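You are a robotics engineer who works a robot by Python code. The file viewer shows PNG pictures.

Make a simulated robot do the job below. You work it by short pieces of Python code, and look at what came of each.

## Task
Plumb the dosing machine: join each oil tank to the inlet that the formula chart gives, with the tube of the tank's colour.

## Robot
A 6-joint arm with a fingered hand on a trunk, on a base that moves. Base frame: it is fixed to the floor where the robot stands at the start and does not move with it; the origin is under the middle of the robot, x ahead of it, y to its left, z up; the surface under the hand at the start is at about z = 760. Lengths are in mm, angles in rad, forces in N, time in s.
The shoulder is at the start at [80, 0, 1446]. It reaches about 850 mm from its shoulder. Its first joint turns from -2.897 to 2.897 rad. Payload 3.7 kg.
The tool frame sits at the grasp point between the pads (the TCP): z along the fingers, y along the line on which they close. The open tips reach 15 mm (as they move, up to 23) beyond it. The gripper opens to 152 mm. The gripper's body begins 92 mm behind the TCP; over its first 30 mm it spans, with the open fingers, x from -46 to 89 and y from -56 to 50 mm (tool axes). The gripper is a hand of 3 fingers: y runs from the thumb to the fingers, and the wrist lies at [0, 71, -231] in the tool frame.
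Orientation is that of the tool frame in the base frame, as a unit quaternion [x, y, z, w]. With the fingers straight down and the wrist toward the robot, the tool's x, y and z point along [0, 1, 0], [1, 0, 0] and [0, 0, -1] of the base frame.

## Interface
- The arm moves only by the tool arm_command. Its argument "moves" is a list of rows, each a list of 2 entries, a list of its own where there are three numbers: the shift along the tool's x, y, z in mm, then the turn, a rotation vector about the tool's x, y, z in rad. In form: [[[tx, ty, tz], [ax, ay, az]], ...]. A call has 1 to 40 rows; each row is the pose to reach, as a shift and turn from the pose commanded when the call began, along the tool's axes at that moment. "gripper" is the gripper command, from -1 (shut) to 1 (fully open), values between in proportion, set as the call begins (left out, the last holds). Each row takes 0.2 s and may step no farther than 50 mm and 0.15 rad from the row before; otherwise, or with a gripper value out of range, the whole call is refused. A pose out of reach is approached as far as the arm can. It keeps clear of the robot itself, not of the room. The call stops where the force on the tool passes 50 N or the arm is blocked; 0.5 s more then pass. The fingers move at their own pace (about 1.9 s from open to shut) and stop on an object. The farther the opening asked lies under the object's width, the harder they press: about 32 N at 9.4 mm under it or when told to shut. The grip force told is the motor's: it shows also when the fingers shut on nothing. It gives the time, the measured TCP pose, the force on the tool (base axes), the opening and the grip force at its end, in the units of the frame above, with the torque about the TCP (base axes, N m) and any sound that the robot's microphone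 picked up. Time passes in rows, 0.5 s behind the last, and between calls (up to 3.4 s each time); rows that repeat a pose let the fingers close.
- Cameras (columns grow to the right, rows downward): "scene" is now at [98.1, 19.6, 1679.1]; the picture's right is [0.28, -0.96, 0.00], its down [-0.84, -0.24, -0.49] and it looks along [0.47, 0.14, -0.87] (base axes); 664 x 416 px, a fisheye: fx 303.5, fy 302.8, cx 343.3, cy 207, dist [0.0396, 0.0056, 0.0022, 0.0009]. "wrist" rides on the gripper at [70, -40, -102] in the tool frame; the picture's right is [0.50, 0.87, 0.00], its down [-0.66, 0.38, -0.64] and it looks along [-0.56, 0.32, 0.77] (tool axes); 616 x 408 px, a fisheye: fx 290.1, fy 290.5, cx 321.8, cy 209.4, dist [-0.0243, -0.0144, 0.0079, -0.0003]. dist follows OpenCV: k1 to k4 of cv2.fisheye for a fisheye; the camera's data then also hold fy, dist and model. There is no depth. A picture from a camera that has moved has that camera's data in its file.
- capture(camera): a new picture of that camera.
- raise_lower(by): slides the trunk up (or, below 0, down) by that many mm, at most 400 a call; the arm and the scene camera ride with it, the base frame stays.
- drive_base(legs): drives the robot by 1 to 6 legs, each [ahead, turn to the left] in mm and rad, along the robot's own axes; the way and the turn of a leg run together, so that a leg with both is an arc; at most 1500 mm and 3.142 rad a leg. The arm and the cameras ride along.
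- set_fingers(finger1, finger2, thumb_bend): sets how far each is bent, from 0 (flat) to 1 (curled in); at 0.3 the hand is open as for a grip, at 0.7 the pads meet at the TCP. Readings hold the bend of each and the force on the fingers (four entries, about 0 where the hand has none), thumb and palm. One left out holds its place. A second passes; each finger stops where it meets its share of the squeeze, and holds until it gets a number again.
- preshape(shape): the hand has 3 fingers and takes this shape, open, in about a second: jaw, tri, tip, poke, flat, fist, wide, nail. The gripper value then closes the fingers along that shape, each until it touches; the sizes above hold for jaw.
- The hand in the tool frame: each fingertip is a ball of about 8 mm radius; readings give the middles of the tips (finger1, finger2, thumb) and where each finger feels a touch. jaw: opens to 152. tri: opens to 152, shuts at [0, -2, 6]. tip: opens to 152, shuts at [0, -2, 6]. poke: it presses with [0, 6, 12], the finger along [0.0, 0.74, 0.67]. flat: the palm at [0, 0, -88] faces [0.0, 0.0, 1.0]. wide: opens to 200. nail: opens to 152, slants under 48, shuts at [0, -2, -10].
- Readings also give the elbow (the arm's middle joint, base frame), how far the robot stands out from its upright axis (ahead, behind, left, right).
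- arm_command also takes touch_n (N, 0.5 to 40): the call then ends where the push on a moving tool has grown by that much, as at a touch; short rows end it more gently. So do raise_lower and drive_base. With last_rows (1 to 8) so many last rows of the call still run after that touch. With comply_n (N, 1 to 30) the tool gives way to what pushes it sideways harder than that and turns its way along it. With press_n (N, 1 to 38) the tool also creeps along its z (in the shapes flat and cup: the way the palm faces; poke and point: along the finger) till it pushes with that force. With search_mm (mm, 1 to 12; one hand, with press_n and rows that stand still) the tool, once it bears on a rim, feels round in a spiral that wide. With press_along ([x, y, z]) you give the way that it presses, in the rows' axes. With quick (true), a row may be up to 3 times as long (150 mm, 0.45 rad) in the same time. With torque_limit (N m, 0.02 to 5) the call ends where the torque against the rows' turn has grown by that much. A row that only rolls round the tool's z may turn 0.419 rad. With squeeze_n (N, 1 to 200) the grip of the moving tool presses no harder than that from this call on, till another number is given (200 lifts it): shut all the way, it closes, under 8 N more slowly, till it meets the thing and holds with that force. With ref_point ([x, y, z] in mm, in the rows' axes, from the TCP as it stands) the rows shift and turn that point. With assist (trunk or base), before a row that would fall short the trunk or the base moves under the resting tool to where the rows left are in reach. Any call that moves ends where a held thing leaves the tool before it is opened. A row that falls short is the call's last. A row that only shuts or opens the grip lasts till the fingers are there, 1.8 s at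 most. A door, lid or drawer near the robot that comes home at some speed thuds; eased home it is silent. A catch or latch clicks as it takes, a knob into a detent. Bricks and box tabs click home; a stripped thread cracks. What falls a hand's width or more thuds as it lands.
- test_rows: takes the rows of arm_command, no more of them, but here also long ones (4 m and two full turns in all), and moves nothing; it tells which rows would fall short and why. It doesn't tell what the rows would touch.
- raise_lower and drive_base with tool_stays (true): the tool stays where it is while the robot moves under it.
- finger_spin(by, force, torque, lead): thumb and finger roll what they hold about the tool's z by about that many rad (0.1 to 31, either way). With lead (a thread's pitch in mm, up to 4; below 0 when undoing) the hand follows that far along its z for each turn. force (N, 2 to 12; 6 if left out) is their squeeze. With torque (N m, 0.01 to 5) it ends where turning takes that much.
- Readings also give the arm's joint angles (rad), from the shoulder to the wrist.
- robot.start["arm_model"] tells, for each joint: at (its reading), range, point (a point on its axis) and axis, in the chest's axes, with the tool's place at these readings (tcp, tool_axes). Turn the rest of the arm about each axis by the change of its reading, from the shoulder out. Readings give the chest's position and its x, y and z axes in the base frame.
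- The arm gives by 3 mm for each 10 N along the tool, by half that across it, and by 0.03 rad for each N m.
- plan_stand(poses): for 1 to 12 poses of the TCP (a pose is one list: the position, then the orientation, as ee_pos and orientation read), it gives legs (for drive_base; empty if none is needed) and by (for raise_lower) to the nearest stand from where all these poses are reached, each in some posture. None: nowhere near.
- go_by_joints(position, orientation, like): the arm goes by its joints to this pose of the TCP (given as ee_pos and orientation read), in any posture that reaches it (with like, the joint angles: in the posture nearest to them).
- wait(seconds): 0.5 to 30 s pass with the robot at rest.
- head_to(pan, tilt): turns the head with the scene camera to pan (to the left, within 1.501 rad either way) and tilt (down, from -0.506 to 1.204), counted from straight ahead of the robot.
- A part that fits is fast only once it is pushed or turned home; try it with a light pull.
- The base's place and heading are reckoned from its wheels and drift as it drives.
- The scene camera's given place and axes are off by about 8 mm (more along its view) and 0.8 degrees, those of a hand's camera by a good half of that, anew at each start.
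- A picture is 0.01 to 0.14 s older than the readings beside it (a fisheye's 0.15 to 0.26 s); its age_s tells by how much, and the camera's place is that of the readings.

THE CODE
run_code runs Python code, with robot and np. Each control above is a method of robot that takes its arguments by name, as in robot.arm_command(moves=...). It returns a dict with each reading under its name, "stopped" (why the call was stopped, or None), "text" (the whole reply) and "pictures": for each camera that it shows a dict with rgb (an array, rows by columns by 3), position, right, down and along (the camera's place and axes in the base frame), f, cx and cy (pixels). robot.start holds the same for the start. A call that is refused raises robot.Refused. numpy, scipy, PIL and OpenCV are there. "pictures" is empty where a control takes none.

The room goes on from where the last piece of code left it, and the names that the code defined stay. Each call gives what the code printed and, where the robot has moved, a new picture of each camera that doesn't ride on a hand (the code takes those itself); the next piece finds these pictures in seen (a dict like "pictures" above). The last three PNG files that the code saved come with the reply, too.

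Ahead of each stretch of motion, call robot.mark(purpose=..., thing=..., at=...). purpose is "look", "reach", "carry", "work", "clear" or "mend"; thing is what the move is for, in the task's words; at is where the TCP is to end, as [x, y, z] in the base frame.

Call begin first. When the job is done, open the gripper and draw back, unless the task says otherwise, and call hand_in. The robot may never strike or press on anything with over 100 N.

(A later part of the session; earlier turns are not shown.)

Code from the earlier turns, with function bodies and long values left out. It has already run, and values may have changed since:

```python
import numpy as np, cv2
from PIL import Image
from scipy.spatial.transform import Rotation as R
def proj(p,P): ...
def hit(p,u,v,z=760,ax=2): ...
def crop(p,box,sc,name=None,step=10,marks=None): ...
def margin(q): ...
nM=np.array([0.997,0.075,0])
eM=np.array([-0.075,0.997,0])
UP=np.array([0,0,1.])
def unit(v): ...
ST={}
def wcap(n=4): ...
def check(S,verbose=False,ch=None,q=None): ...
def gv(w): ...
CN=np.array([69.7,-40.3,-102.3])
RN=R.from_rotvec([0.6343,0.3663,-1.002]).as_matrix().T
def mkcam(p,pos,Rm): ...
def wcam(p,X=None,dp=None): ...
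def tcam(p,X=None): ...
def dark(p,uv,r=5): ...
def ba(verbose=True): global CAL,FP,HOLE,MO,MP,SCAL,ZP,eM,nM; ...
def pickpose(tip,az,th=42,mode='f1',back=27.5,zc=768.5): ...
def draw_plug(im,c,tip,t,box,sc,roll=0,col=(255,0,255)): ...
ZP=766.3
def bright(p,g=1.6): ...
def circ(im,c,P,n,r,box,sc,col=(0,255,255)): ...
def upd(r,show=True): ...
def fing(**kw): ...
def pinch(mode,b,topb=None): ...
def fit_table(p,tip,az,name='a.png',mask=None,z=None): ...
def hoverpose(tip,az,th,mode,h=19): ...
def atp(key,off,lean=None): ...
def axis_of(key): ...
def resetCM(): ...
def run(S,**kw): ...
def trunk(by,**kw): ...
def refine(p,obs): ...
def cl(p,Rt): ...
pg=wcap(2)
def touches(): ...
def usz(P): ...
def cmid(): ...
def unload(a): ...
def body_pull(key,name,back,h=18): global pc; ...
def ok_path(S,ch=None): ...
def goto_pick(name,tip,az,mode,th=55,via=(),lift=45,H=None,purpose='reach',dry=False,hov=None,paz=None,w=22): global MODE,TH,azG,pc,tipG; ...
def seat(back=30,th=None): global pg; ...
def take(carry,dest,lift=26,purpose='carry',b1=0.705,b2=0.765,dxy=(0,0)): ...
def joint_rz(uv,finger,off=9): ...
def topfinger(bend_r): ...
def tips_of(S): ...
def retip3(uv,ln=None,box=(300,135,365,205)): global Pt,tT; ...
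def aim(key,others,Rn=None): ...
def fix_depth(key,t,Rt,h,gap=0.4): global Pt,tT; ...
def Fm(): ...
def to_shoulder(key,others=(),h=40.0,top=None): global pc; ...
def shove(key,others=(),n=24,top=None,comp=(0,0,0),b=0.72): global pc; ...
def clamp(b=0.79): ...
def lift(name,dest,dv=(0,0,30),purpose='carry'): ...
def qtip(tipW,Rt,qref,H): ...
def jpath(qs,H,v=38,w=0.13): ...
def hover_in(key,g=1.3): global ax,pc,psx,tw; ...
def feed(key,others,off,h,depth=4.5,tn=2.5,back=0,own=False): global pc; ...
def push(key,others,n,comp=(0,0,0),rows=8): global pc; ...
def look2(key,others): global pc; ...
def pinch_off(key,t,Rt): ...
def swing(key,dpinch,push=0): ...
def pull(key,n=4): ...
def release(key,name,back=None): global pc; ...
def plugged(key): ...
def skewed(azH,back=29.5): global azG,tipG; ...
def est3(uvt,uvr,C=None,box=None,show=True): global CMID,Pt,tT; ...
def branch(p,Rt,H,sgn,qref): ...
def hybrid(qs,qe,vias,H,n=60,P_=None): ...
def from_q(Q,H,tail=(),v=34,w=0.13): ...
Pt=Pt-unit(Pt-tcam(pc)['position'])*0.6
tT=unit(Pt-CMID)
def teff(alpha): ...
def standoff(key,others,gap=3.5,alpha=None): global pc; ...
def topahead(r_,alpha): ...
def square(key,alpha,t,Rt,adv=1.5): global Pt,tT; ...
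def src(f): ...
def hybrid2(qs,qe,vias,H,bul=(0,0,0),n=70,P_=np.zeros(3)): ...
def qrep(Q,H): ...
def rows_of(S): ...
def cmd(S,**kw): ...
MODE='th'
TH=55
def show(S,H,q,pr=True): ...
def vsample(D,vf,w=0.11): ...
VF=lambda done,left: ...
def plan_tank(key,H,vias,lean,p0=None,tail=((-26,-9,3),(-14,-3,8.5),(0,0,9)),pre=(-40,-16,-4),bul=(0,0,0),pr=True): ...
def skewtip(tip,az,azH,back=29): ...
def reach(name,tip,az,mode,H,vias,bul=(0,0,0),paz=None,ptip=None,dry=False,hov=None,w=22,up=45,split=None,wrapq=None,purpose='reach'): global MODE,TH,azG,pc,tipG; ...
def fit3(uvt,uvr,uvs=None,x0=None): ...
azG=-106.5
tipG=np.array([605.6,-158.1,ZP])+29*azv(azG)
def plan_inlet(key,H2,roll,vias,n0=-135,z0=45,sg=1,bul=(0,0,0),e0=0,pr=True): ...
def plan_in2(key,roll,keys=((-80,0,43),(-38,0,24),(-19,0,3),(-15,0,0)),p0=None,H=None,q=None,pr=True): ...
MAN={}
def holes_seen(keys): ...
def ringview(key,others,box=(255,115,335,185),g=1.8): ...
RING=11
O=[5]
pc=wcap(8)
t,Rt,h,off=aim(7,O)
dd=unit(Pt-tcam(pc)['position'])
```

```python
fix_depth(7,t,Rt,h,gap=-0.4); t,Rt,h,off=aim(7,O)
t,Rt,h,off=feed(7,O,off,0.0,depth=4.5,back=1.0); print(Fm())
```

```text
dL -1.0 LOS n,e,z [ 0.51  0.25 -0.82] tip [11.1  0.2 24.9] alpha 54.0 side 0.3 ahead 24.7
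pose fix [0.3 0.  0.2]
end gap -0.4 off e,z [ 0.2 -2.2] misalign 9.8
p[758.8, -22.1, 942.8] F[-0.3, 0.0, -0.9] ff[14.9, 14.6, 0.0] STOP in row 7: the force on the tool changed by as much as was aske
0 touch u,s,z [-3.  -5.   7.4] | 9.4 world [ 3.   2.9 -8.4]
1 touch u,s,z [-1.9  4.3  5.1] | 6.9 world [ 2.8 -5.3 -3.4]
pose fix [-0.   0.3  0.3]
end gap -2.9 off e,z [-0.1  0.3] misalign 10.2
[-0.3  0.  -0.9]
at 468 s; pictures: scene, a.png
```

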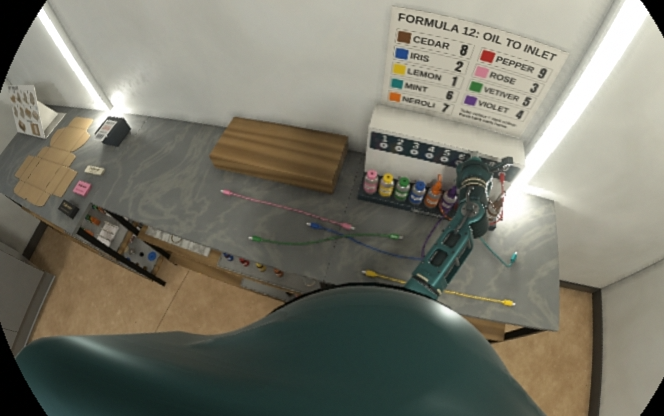

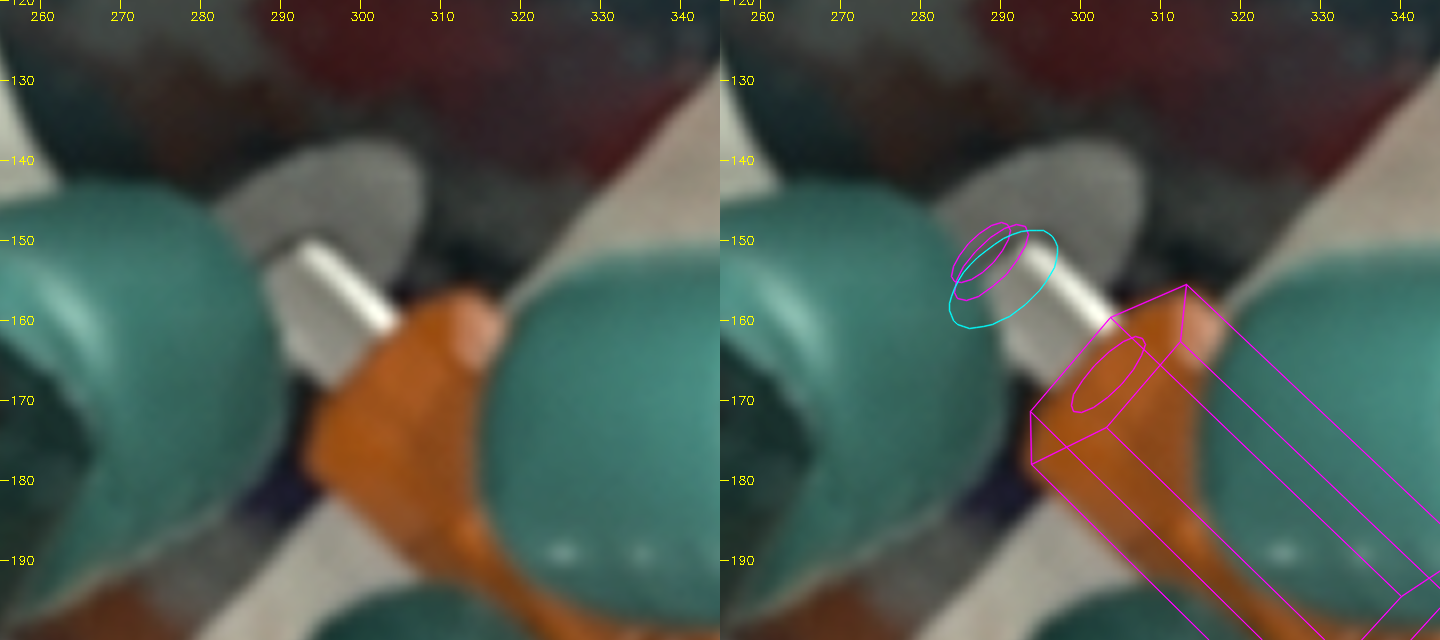

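```python
fing(thumb_bend=0.68); print(ST['tips'][2],Fm())
square(7,39,t,Rt); touches()
fing(thumb_bend=0.715); print(ST['tips'][2],Fm())
pc=wcap(3); t,Rt,h,off=look2(7,O)
```

```text
p[758.6, -22.2, 943.2] F[-0.9, -0.1, -0.9] ff[14.6, 14.6, 0.0]
[  0.1 -11.7   5.9] [-0.9 -0.  -0.9]
pinch shift n,e,z [1.5 1.1 5.2] turn 4.8
{'body': (6.5, 10), 'p_8': (10.1, 0), 'p_violet': (15.2, 5)}
p[757.4, -21.4, 947.1] F[-2.5, -0.4, -3.4] ff[14.5, 14.9, 0.1]
[-2.5 -0.2 -3.4]
0 touch u,s,z [-3.6 -4.7  6.2] | 8.6 world [ 2.3  2.7 -7.8]
1 touch u,s,z [-3.3  5.9  5.4] | 8.7 world [ 2.7 -7.2 -4. ]
p[757.4, -21.4, 947.2] F[-3.3, 0.0, -2.5] ff[14.7, 15.0, 0.1]
[-0.1 -7.   5.2] [-3.3  0.3 -2.5]
pose fix [ 0.2 -0.1  0. ]
end gap -4.6 off e,z [ 1.5 -0.2] misalign 0.3
at 471 s; pictures: scene, a.png
```

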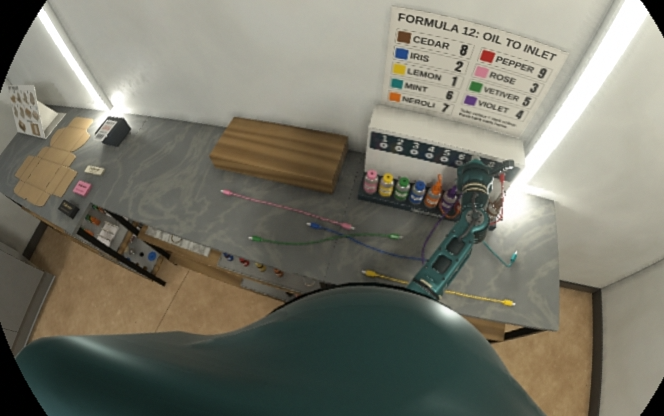

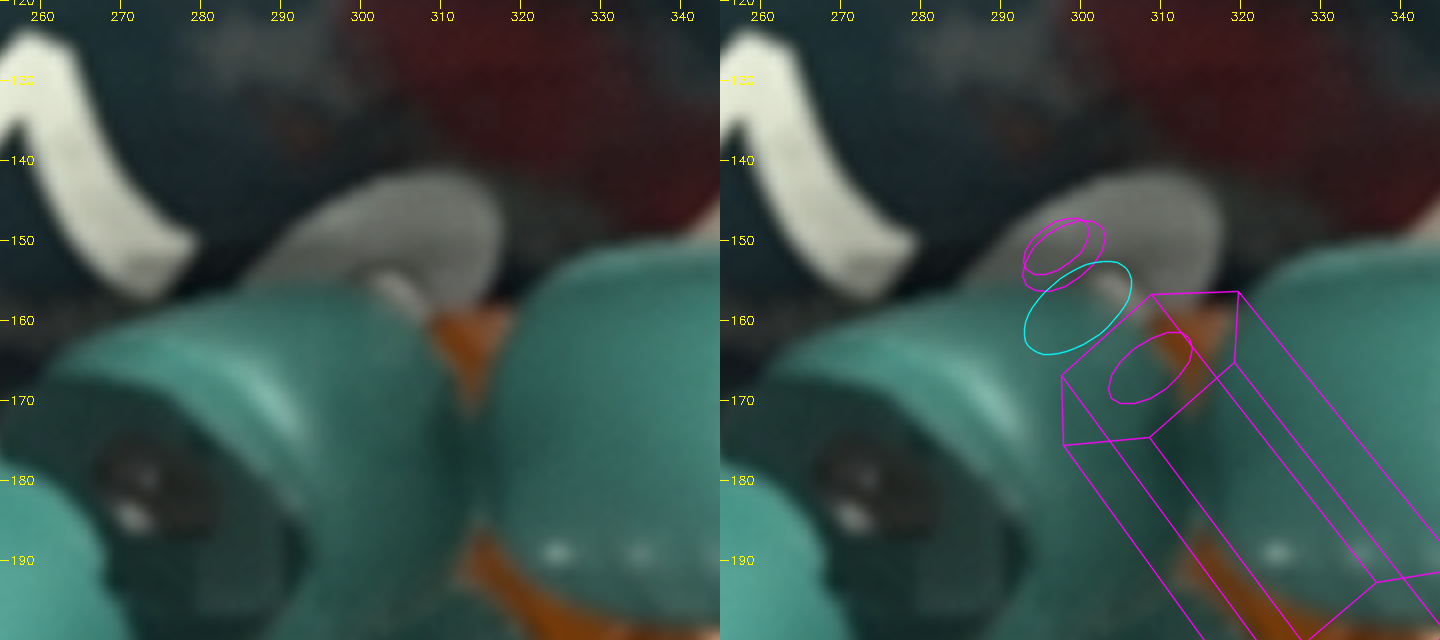

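```python
r=push(7,O,9,comp=eM*1.0-UP*0.6)
```

```text
p[762.9, -21.5, 948.3] F[-5.6, -0.3, -1.6] ff[13.6, 13.8, 0.0]
0 touch u,s,z [-3.4 -4.4  4.9] | 7.4 world [ 1.4  2.6 -6.8]
1 touch u,s,z [-2.9  5.   4.1] | 7.1 world [ 1.9 -6.1 -3.2]
moved n,e,z [ 5.5 -0.6  1.1] F [-5.6  0.2 -1.6]
pose fix [-0.3  0.7  0.6]
end gap -8.6 off e,z [ 0.9 -0.5] misalign 0.4
at 473 s; pictures: scene, a.png
```

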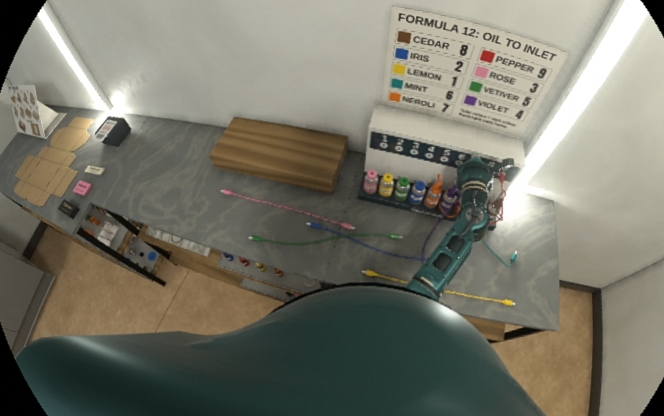

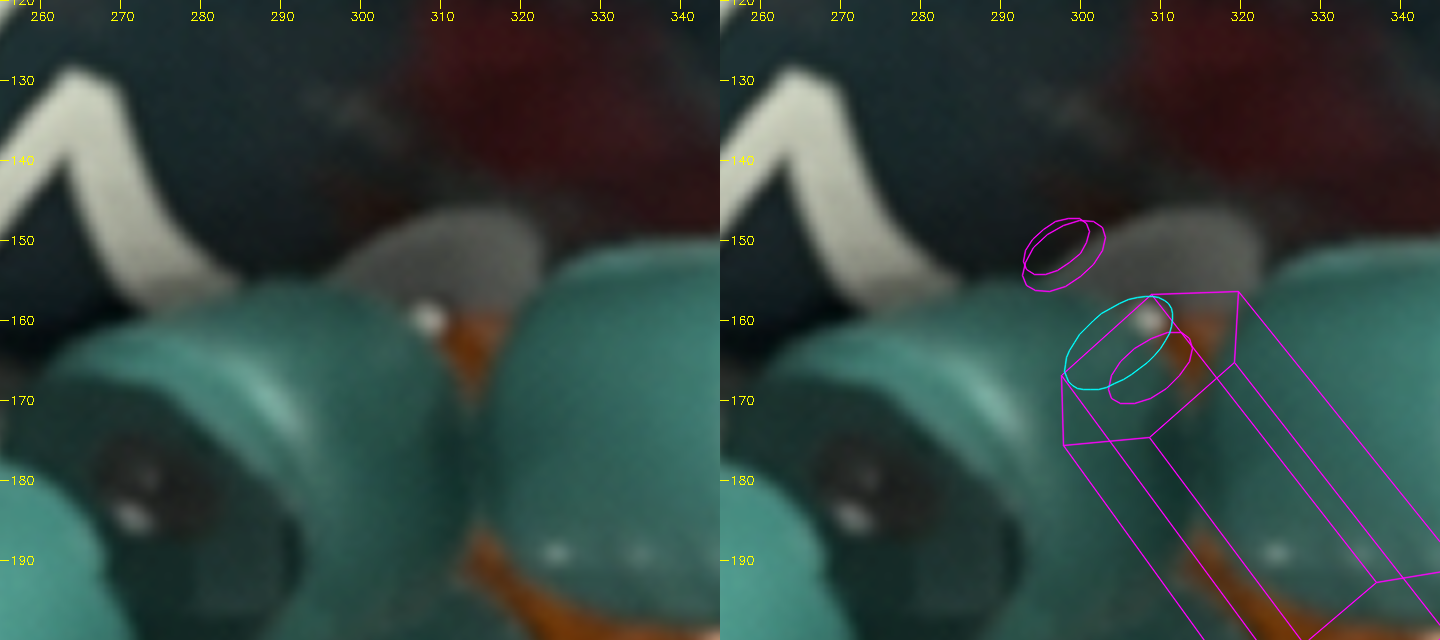

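```python
pinch(MODE,0.83)
r=push(7,O,17,comp=eM*0.5-UP*0.6); print(ST['tips'].tolist())
```

```text
p[763.0, -21.5, 948.4] F[-5.0, -1.4, -1.1] ff[14.7, 14.7, 0.0]
p[768.2, -19.7, 948.3] F[-15.0, -1.9, 0.1] ff[16.9, 16.9, 3.0] HEARD snap
0 touch u,s,z [-3.4 -3.8  5.4] | 7.4 world [ 1.9  2.  -6.9]
1 touch u,s,z [-3.3  4.2  5.6] | 7.7 world [ 2.7 -5.6 -4.6]
2 touch u,s,z [ 4.2 -0.6  4.9] | 6.5 world [ 6.4  1.2 -0. ]
moved n,e,z [ 5.3  1.4 -0.1] F [-15.1  -0.6   0.1]
pose fix [0.1 0.5 0.6]
end gap -15.1 off e,z [ 0.4 -0.2] misalign 0.5
[[10.2, 5.6, 3.9], [-10.4, 5.9, 3.2], [0.2, -5.4, 4.5]]
at 476 s; pictures: scene, a.png
```

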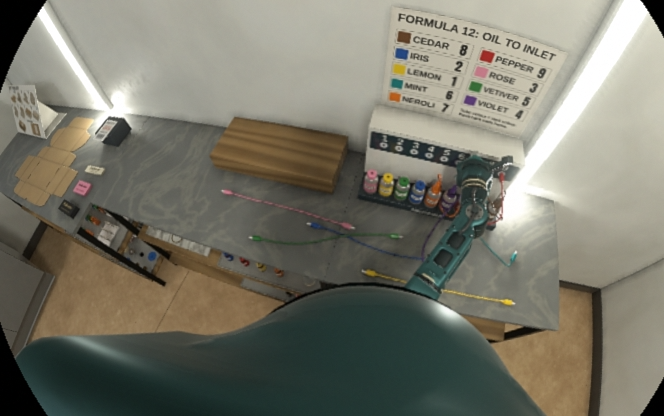

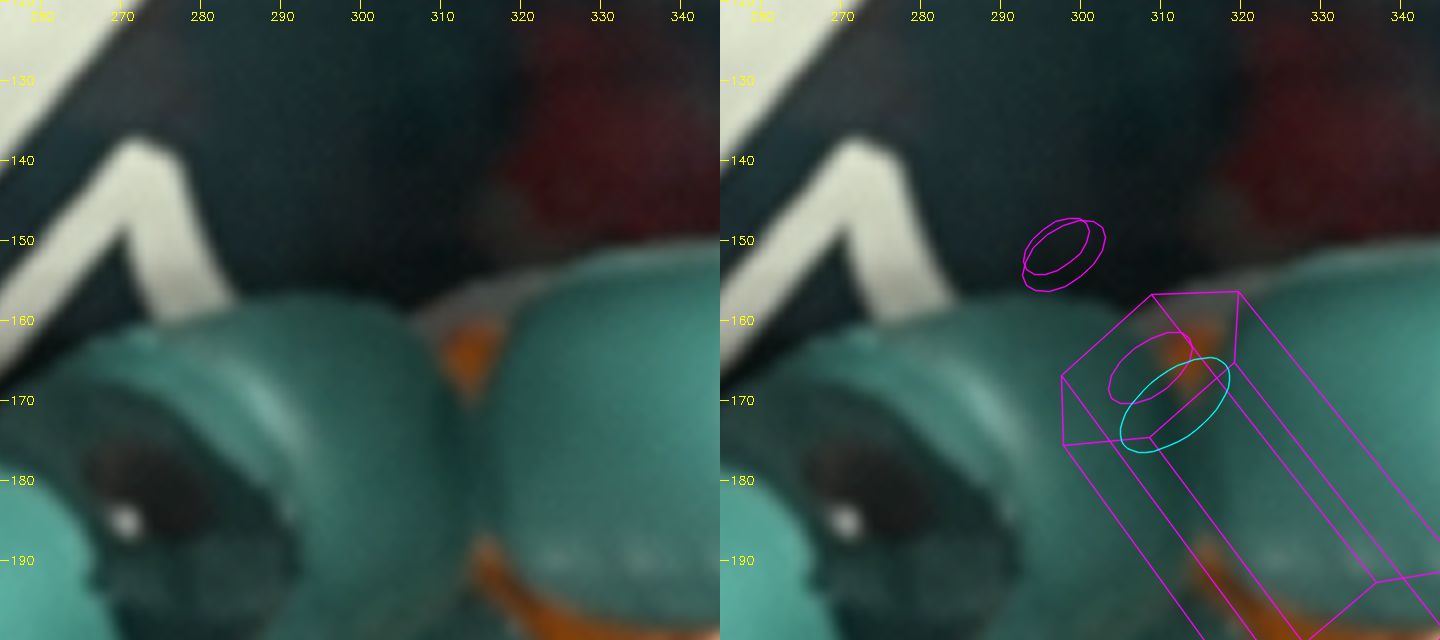

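```python
ok=pull(7)
if ok:
    release(7,'orange tube')
    Image.fromarray(cv2.resize(bright(pc,1.2)['rgb'],None,fx=1.8,fy=1.8,interpolation=cv2.INTER_CUBIC)).save('b.png')
```

```text
p[766.9, -17.5, 947.6] F[4.6, -1.5, -1.7] ff[15.6, 14.0, 0.0]
pull moved 1.1 F along 4.5
p[763.3, -18.4, 947.7] F[-0.2, -0.3, 0.7] ff[0.1, 0.0, 0.0]
rows 5 margin 0.37 clear 8.4 dq 0.11 q end [ 0.453  0.183  0.     1.755 -2.161  0.586 -1.188]
p[716.5, -7.5, 993.0] F[0.2, -0.3, 1.1] ff[0.0, 0.1, 0.0]
at 480 s; pictures: scene, a.png, b.png
```

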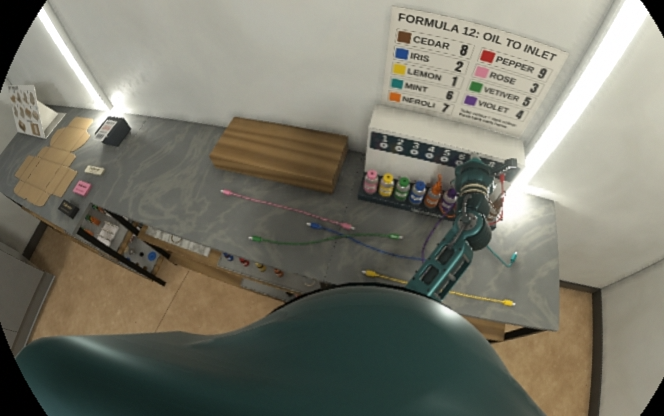

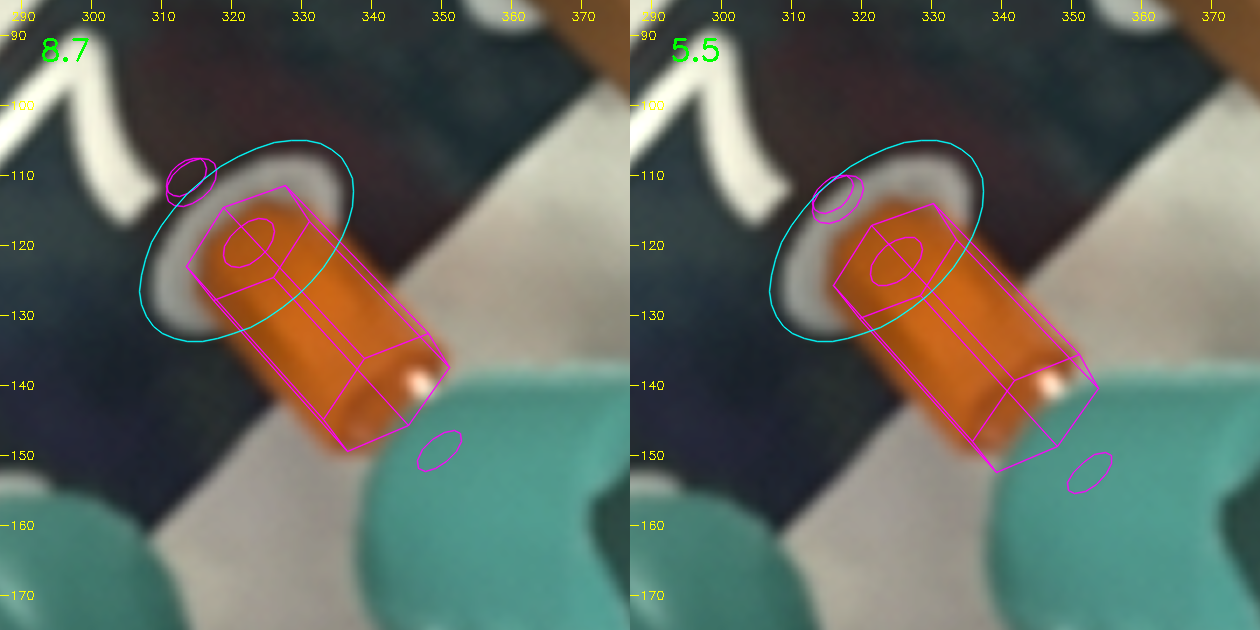

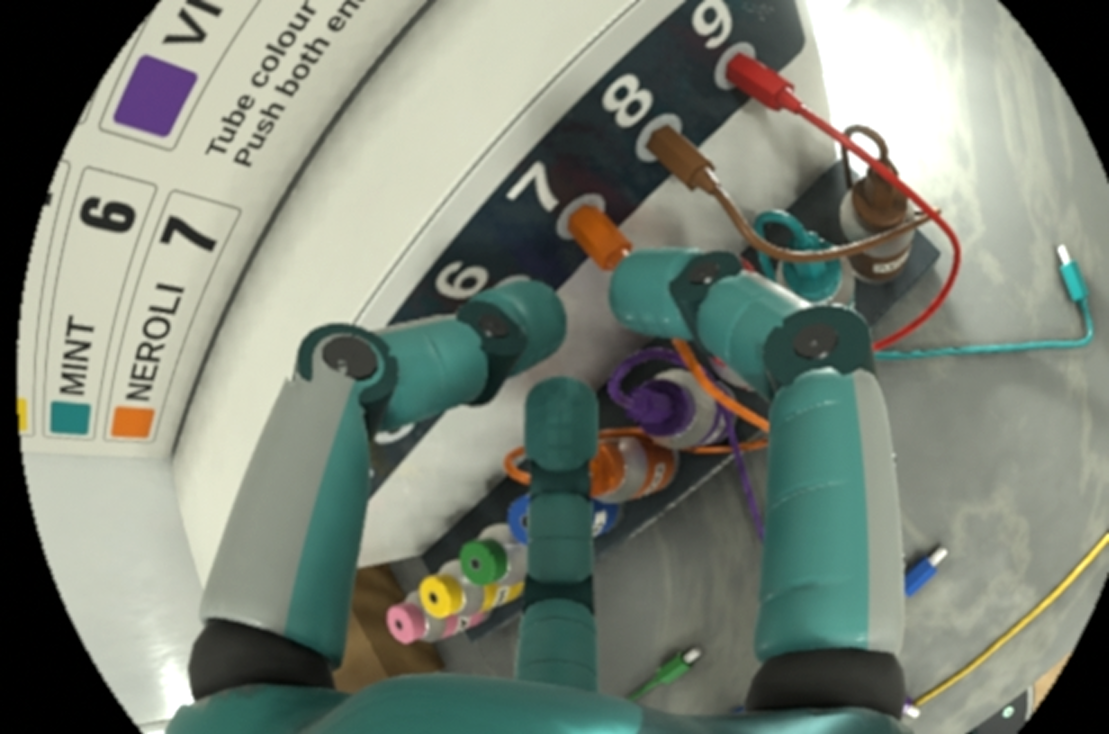

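```python
c=wcam(pc); A=hit(c,1063/1.8,252/1.8,ZP); B=hit(c,1085/1.8,308/1.8,ZP); print(A,B,np.degrees(np.arctan2(*(A-B)[1::-1])))
tipM=np.array([655,-253,ZP]); azM=-16
pk,Rh=pickpose(tipM,azM,55,'th',30,769.8); print(cl(pk,Rh),ST['q'])
for Ht in (1150,1200,1250,1300,1350):
    print(Ht,[(lambda q:None if q is None else (q.round(2).tolist(),round(margin(q),2)))(branch(pk,Rh,Ht,sg,None)) for sg in (1,-1)])
for roll in (0,10,20,30):
    p2,Rt=atp(6,(8.7,0,0),roll); print(roll,cl(p2,Rt),[(lambda q:None if q is None else (q.round(2).tolist(),round(margin(q),2)))(branch(p2,Rt,Ht,1,None)) for Ht in (1300,1350)])
```

```text
[ 650.198 -255.167  766.454] [ 612.429 -243.185  766.454] -17.60110031454828
{'table': (7.5, 0), 'plate': (96.1, 5), 'tanks': (109.6, 5)} [ 0.457  0.18   0.     1.758 -2.159  0.59  -1.19 ]
1150 [([0.98, 0.3, 0.0, 1.49, -1.72, 0.64, -1.32], np.float64(0.32)), ([0.98, 0.3, 0.0, 1.49, 1.42, -0.64, 1.82], np.float64(1.07))]
1200 [([0.98, 0.3, 0.0, 1.3, -1.46, 0.64, -1.64], np.float64(0.32)), ([0.98, 0.3, 0.0, 1.3, 1.68, -0.64, 1.5], np.float64(1.18))]
1250 [([0.98, 0.34, 0.0, 1.05, -1.19, 0.69, -1.98], np.float64(0.27)), ([0.98, 0.34, 0.0, 1.05, 1.95, -0.69, 1.16], np.float64(0.91))]
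1300 [([0.98, 0.45, 0.0, 0.64, -0.92, 0.84, -2.35], np.float64(0.12)), ([0.98, 0.45, 0.0, 0.64, 2.22, -0.84, 0.79], np.float64(0.6))]
1350 [None, None]
0 {'body': (0.1, 10), 'p_7': (1.7, 0), 'p_orange': (25.8, 5)} [([0.41, 0.31, 0.0, 1.59, -2.16, 0.53, -0.9], np.float64(0.43)), ([0.41, 0.29, 0.0, 1.43, -1.85, 0.45, -1.25], np.float64(0.51))]
10 {'body': (0.1, 10), 'p_7': (5.1, 0), 'p_orange': (20.6, 6)} [([0.37, 0.29, 0.0, 1.62, -2.23, 0.5, -1.02], np.float64(0.46)), ([0.37, 0.27, 0.0, 1.46, -1.9, 0.42, -1.38], np.float64(0.54))]
20 {'body': (0.1, 10), 'p_7': (9.5, 0), 'p_orange': (14.0, 6)} [([0.32, 0.27, 0.0, 1.64, -2.28, 0.47, -1.15], np.float64(0.49)), ([0.32, 0.25, 0.0, 1.47, -1.92, 0.38, -1.54], np.float64(0.58))]
30 {'body': (0.1, 10), 'p_orange': (7.3, 6), 'p_7': (14.3, 0)} [([0.28, 0.25, 0.0, 1.63, -2.31, 0.43, -1.3], np.float64(0.53)), ([0.28, 0.24, 0.0, 1.46, -1.91, 0.33, -1.72], np.float64(0.63))]
at 480 s; pictures: none, as the robot has not moved
```

```python
def short(r):
    if 'short' in r['text']: print('TEXT',r['text'][:260])
def reach(name,tip,az,mode,H,vias,bul=(0,0,0),paz=None,ptip=None,dry=False,hov=None,w=22,up=45,split=None,sg=-1,purpose='reach'):
    global tipG,azG,TH,MODE,pc
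    ph,Rh=hoverpose(tip,az,55,mode); pk=pickpose(tip,az,55,mode,30,769.8)[0]
    if hov is not None: ph=pk+hov
    H0=ST['ch'][2]; D=H0-H; low=D<up-10
    qe=branch(ph+[0,0,up if low else D],Rh,H0,sg,None)
    Q=hybrid2(ST['q'].copy(),qe,vias,H0,bul,n=100); print('turn,margin,clear',qrep(Q,H0),'pick',cl(pk,Rh),'drop',round(D))
    tail=[(ph+[0,0,D],Rh)] if low else ()
    parts=[from_q(Q,H0,tail,v=40,w=0.13)] if not split else [from_q(Q[:split+1],H0,(),v=42,w=0.135),from_q(Q[split:],H0,tail,v=42,w=0.13)]
    ok=check(sum(parts,[]),dry)
    if dry or not ok: return
    TH=55; MODE=mode; robot.mark(purpose=purpose,thing=name,at=pk.round().tolist()); resetCM()
    for i,S in enumerate(parts):
        r=run(S,**({'gripper':gv(w)} if i==0 else {}))
        if r['stopped'] or np.linalg.norm(ST['p']-S[-1][0])>12: print('fell short',r['text'][:300],ST['q']); return
    if D>5: upd(robot.raise_lower(by=-float(D))); resetCM()
    pc=wcap(); tipG,azG=fit_table(pc,tip if ptip is None else ptip,az if paz is None else paz)
tipM=np.array([653,-254,ZP]); azM=-17
reach('mint tube',tipM,azM,'th',1220,[(655,-90,985)],sg=1)
```

```text
turn,margin,clear (np.float64(0.5), np.float64(0.3), np.float64(56.0)) pick {'table': (7.5, 0), 'plate': (97.4, 5), 'tanks': (110.9, 5)} drop 130
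rows 9 margin 0.3 clear 66.1 dq 0.13 q end [ 1.026  0.281  0.     1.321 -1.469  0.663 -1.632]
p[612.9, -253.9, 931.3] F[-0.1, 0.0, -0.3] ff[0.0, 0.0, 0.0]
p[612.2, -254.0, 802.1] F[-0.3, -0.2, -0.1] ff[0.0, 0.0, 0.1]
plug [ 652.9 -254.2  766.5] az -20.9 moved [-0.1 -0.2]
at 484 s; pictures: scene, a.png
```

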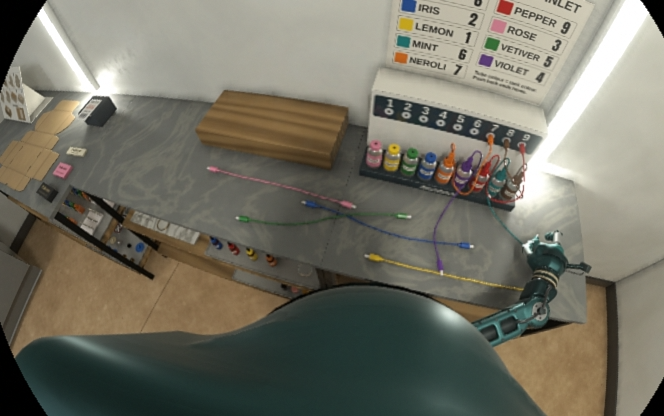

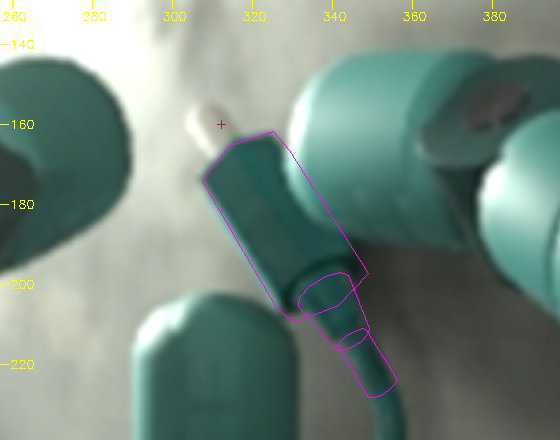

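```python
azG=-19.5
W=seat(back=29.5)
Image.fromarray(crop(bright(pg,1.0),(240,110,400,250),5)).save('a.png')
```

```text
p[627.1, -242.6, 780.6] F[-0.2, 0.8, 0.8] ff[0.0, 0.1, 0.0]
down err [ 0.7  2.2 -1.3]
no touch
tipsW [[620.9, -258.1, 768.9], [630.7, -227.8, 768.6]] dist 31.8
in plug frame [[28.9, -14.3, 2.4], [29.7, 17.5, 2.2]]
at 488 s; pictures: scene, a.png
```

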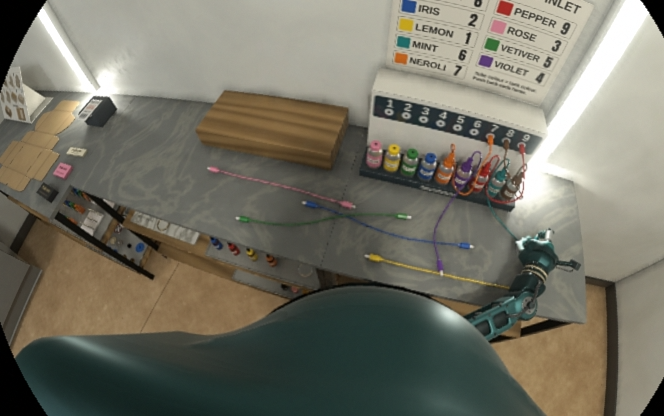

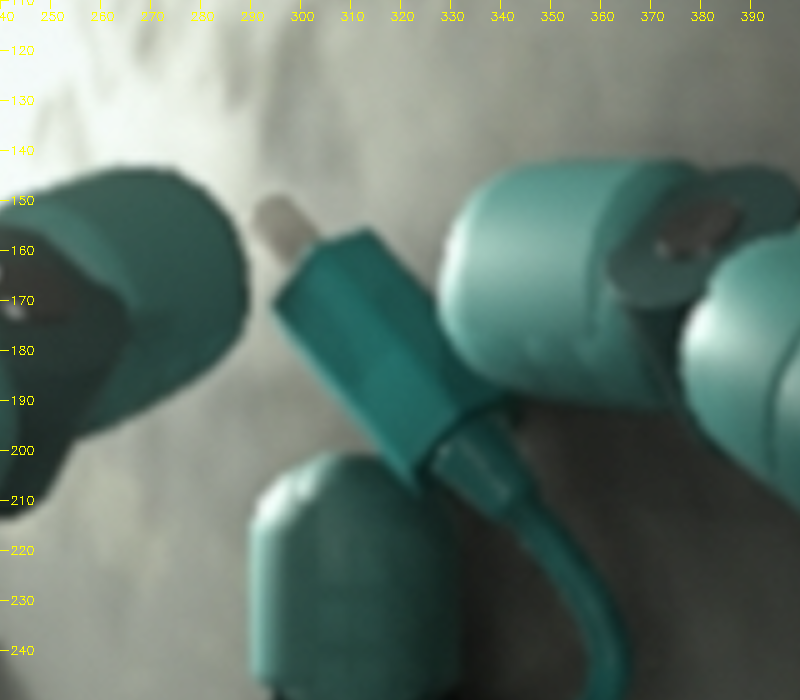

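```python
clamp()
```

```text
p[627.5, -242.6, 780.5] F[0.2, -0.6, 0.7] ff[15.6, 15.5, 0.1]
0 touch u,s,z [ 0.3 -5.5  0.7] | 5.6 world [ 2.5  5.  -0.1]
1 touch u,s,z [0.  5.8 1.7] | 6.0 world [-0.6 -5.9 -1. ]
tipsW [[621.9, -254.5, 772.8], [630.6, -231.4, 772.7]] dist 24.6
[[12.0, 7.1, 3.6], [-12.6, 6.9, 4.2], [1.0, -23.5, 5.4]] [0.69, 0.68, 0.62]
at 489 s; pictures: scene, a.png
```

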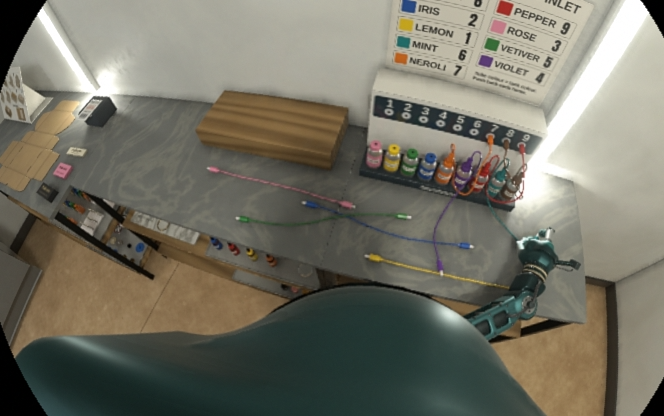

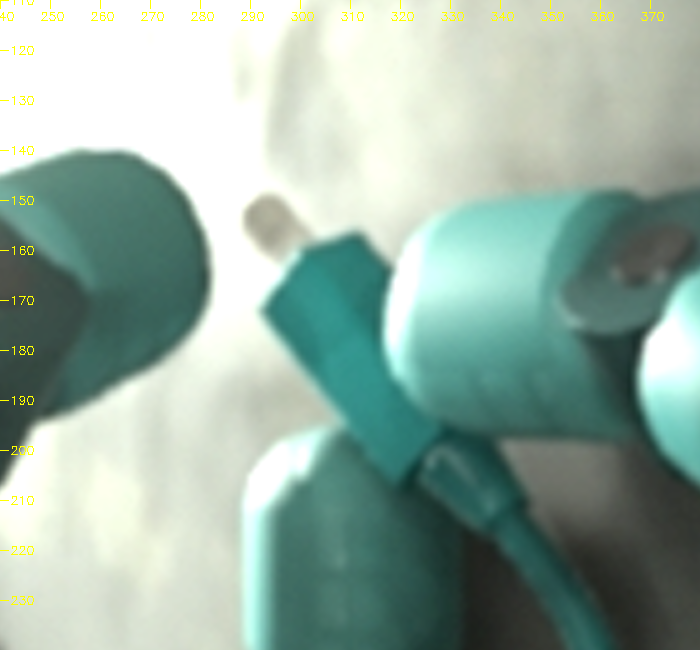

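```python
lift('mint tube',HOLE[6]-nM*30,dv=(-4,12,32))
```

```text
p[621.8, -232.3, 813.5] F[-0.7, -0.2, -0.4] ff[15.6, 15.6, 0.0]
0 touch u,s,z [-0.7 -5.9  0.6] | 6.0 world [ 2.   5.5 -0.9]
1 touch u,s,z [0.  5.7 0.9] | 5.8 world [-1.2 -5.6 -0.5]
[[12.0, 7.1, 3.6], [-12.6, 6.9, 4.2], [1.0, -23.5, 5.4]]
at 490 s; pictures: scene, a.png
```

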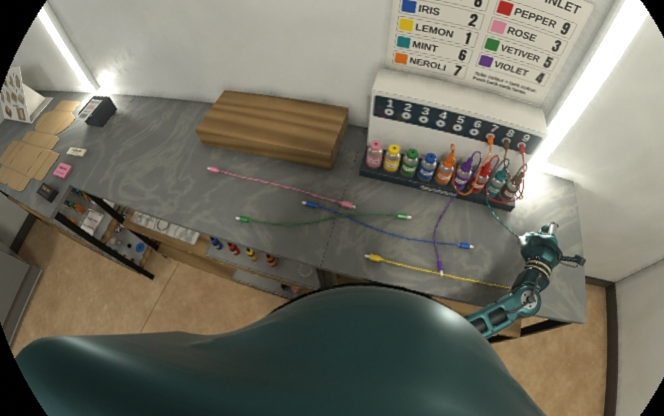

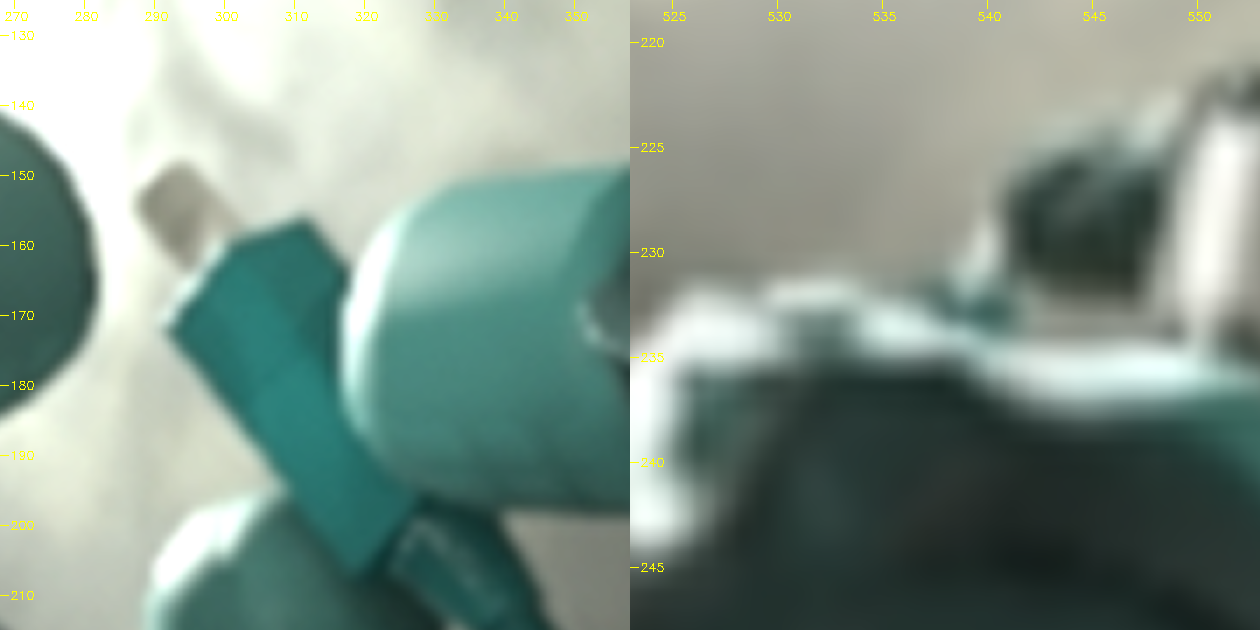

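```python
est3((294.2,155.0),(341.2,212.6)); print(proj(tcam(pc),cmid()))
```

```text
tip [ 9.6 -0.9 28.4] C [-7.4 -0.4  4.6] alpha 38.2 side -2.3 ahead 29.1 L 151.9 res [-0.1  0.1 -0.5  0.4  1.2  1.4 -0.2]
[322.759 195.133]
at 490 s; pictures: a.png
```

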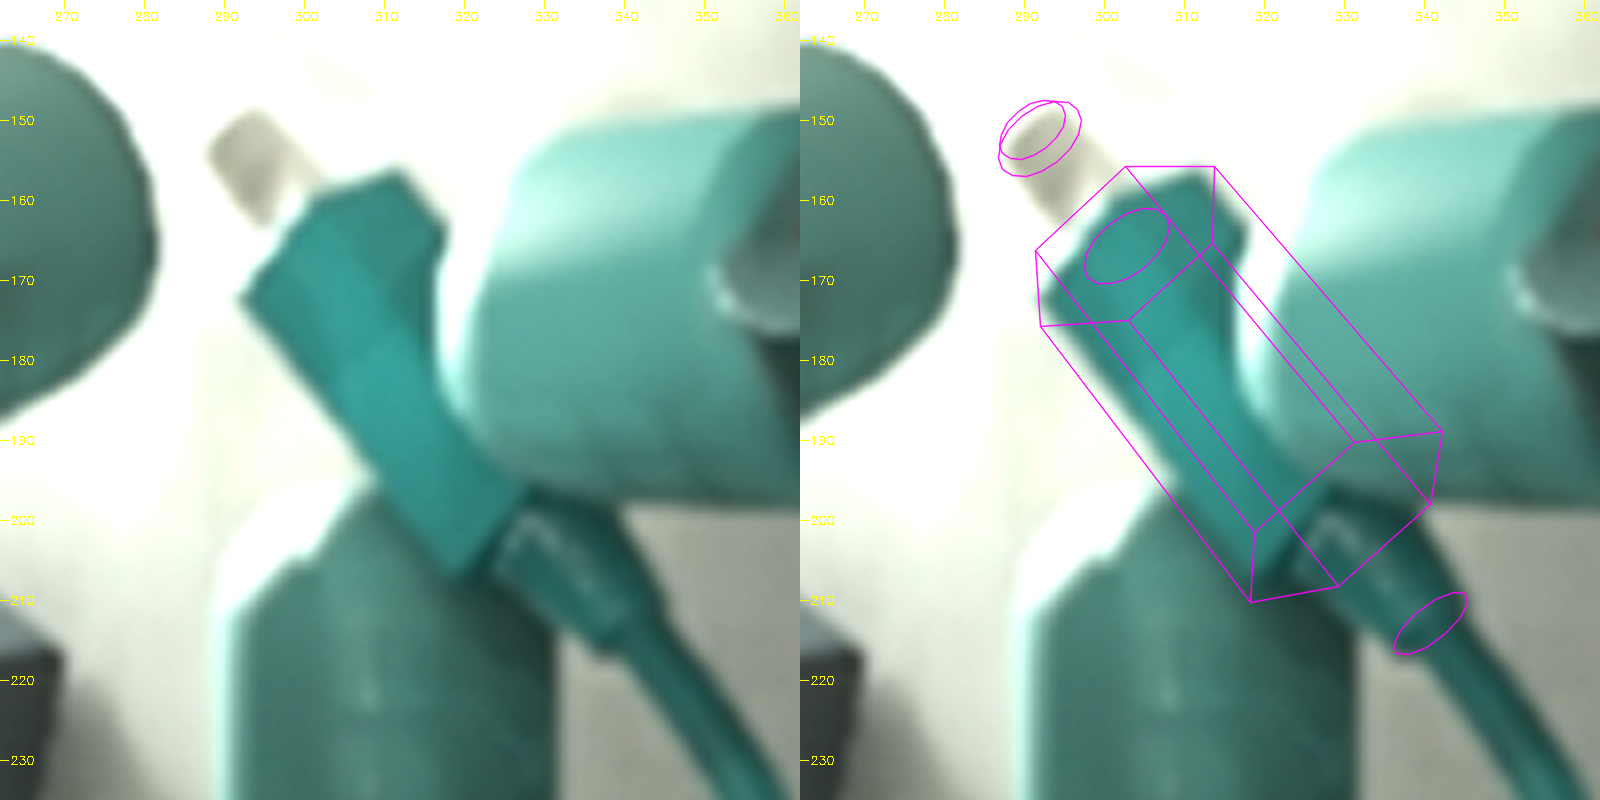

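```python
ROLL=15
def carry_inlet(key,name,H2,roll,vias,n0=-135,z0=45,sg=1,bul=(0,0,0),e0=0,keys=((-80,0,43),(-38,0,24),(-19,0,3),(-15,0,0)),dry=False):
    S1=plan_inlet(key,H2,roll,vias,n0,z0,sg,bul,e0,pr=dry)
    pC,RC=atp(key,(n0,e0,z0),roll); S2=plan_in2(key,roll,keys,p0=(pC,RC),H=H2,q=branch(pC,RC,H2,sg,None),pr=dry)
    if dry or S1 is None: return
    robot.mark(purpose='carry',thing='%s to inlet %d'%(name,key),at=S2[-1][0].round().tolist()); resetCM()
    r=run(S1); e=np.linalg.norm(ST['p']-S1[-1][0])
    if e>12: print('fell short',r['text'][:250],ST['q'])
    if r['stopped'] or e>80: return
    if abs(H2-ST['ch'][2])>5: trunk(H2-ST['ch'][2])
    S2=plan_in2(key,roll,keys,pr=False); run(S2); touches(); print(ST['q']); hover_in(key,1.1)
carry_inlet(6,'mint tube',1330,ROLL,[(632,-130,840)],dry=True)
```

```text
(np.float64(0.48), np.float64(0.33), np.float64(38.0)) [ 0.513 -0.106  0.     2.131 -2.198  0.634 -1.11 ]
rows 11 margin 0.33 clear 41.6 dq 0.11 q end [ 0.513 -0.106  0.     2.131 -2.198  0.634 -1.109]
[ 646. -230.  808.] -16 -3 | [ 642. -213.  814.] -15 -4 | [ 637. -186.  823.] -13 -4 | [ 633. -159.  832.] -11 -4 | [ 632. -131.  840.] -9 -3 | [ 632. -102.  847.] -6 -3 | [634. -74. 854.] -4 -2 | [636. -46. 861.] -1 -1 | [640. -18. 867.] 2 -1 | [643.   0. 870.] 4 0 | [646.  11. 872.] 5 0 | 
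rows 10 margin 0.34 clear 11.0 dq 0.09 q end [ 0.342  0.178  0.     1.62  -2.061  0.376 -1.329]
[656.  12. 980.] 5 0 | [673.  13. 979.] 5 0 | [700.  16. 978.] 5 0 | [722.  18. 972.] 5 0 | [737.  19. 963.] 5 0 | [747.  20. 955.] 5 0 | [753.  20. 947.] 5 0 | [758.  21. 942.] 5 0 | [762.  21. 938.] 5 0 | [765.  21. 935.] 5 0 | 
{'p_orange': (11.0, 5), 'p_violet': (21.8, 5), 'p_7': (24.6, 0)}
at 490 s; pictures: none, as the robot has not moved
```

```python
carry_inlet(6,'mint tube',1330,ROLL,[(632,-130,840)])
```

```text
(np.float64(0.48), np.float64(0.33), np.float64(38.0)) [ 0.513 -0.106  0.     2.131 -2.198  0.634 -1.11 ]
rows 11 margin 0.33 clear 41.6 dq 0.11 q end [ 0.513 -0.106  0.     2.131 -2.198  0.634 -1.109]
rows 10 margin 0.34 clear 11.0 dq 0.09 q end [ 0.342  0.178  0.     1.62  -2.061  0.376 -1.329]
{'p_orange': (11.0, 5), 'p_violet': (21.8, 5), 'p_7': (24.6, 0)}
p[618.5, 11.9, 882.9] F[-0.6, 0.4, -0.2] ff[15.5, 15.4, 0.1]
p[620.0, 10.5, 990.2] F[-0.1, 0.4, -0.8] ff[15.5, 15.5, 0.1]
rows 10 margin 0.34 clear 11.0 dq 0.09 q end [ 0.339  0.178  0.     1.624 -2.073  0.375 -1.318]
{'p_orange': (11.0, 5), 'p_violet': (21.8, 5), 'p_7': (24.6, 0)}
p[736.3, 22.9, 944.0] F[-0.1, -0.1, -0.1] ff[15.5, 15.6, 0.1]
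0 touch u,s,z [-0.5 -6.3  0.2] | 6.3 world [-0.4  5.9 -2.4]
1 touch u,s,z [0.5 5.2 1.1] | 5.3 world [ 1.4 -5.   1.3]
[ 0.342  0.173  0.     1.625 -2.047  0.377 -1.346]
tip-hole n,e,z [-16.2   0.6  -0.2] axis n,e,z [1. 0. 0.]
at 497 s; pictures: scene, a.png, b.png
```

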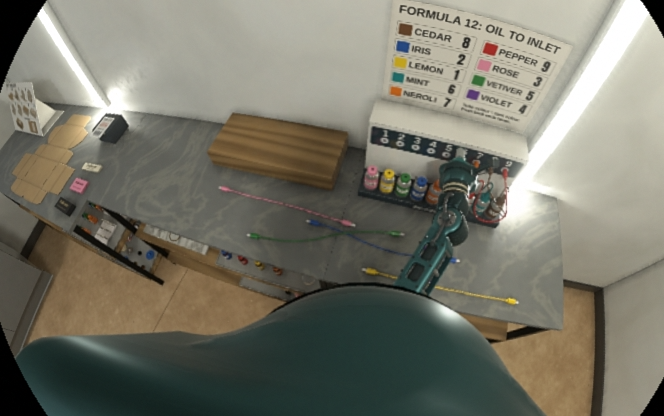

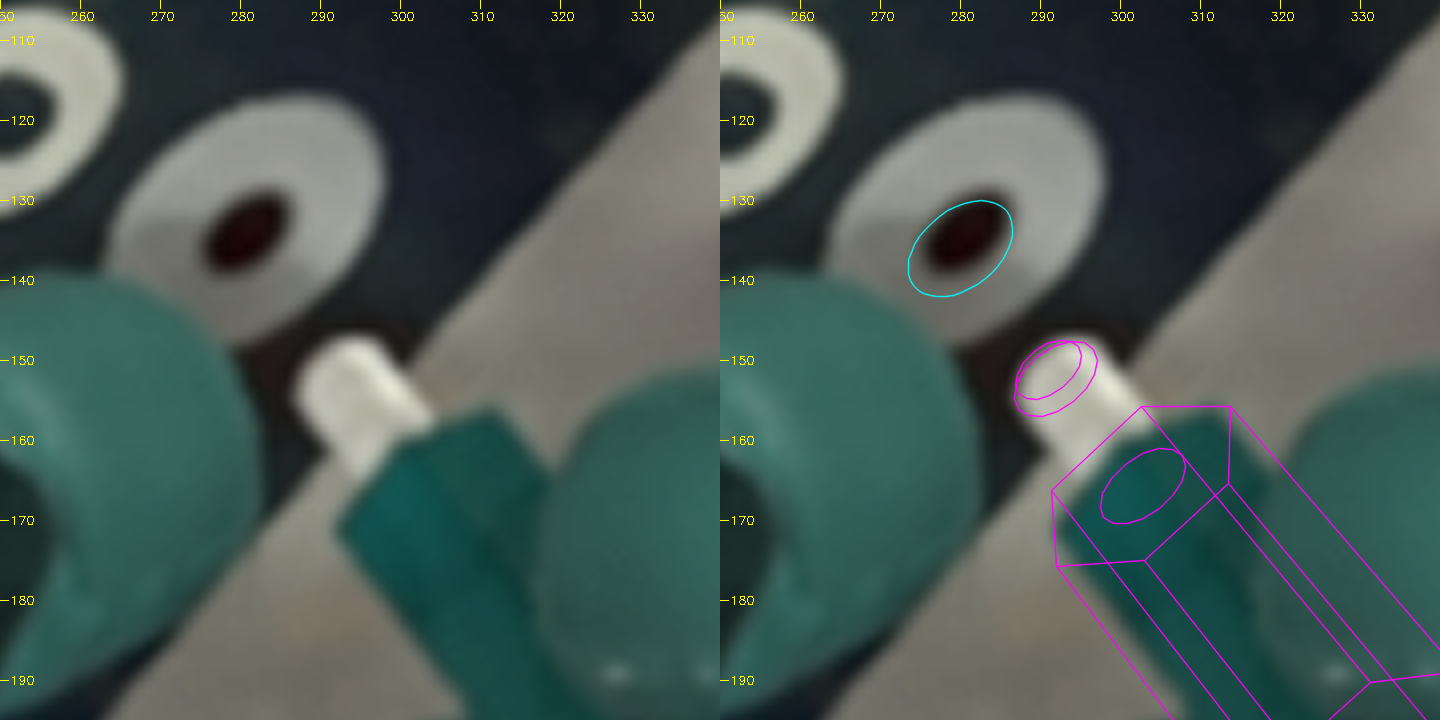

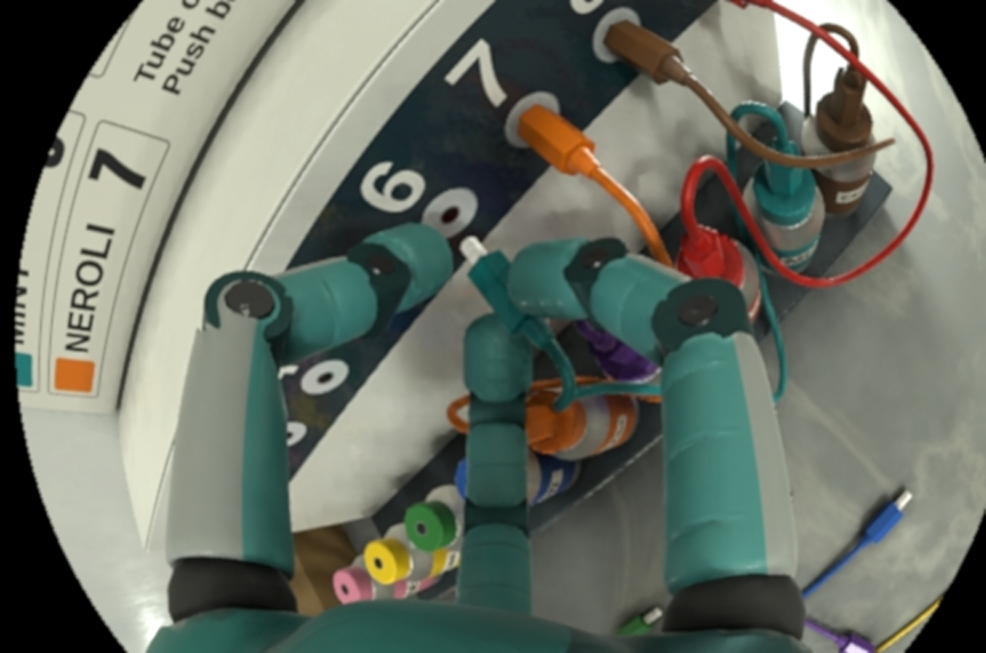

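```python
O=[4,5,6]
print([ (r_,topahead(r_,38)) for r_ in (23,20,17,14)])
robot.mark(purpose='work',thing='mint tube plug into inlet 6',at=atp(6,(8.7,0,0),ROLL)[0].round().tolist())
t,Rt,h,off=standoff(6,O,gap=5.0)
```

```text
[(23, [-4.7, -4.0, -4.3]), (20, [-6.5, -5.8, -6.2]), (17, [-8.4, -7.7, -8.0]), (14, [-10.2, -9.5, -9.8])]
pose fix [-2.   0.5  1.5]
end gap 14.8 off e,z [-1.4 -1.3] misalign 0.3
{'p_orange': (9.6, 5), 'body': (15.8, 10), 'p_7': (16.0, 0)}
p[746.0, 22.0, 943.6] F[-0.6, 0.7, -0.4] ff[15.5, 15.4, 0.0]
pose fix [-1.7 -0.1 -0.1]
end gap 4.5 off e,z [1.1 0.8] misalign 0.3
at 498 s; pictures: scene, a.png
```

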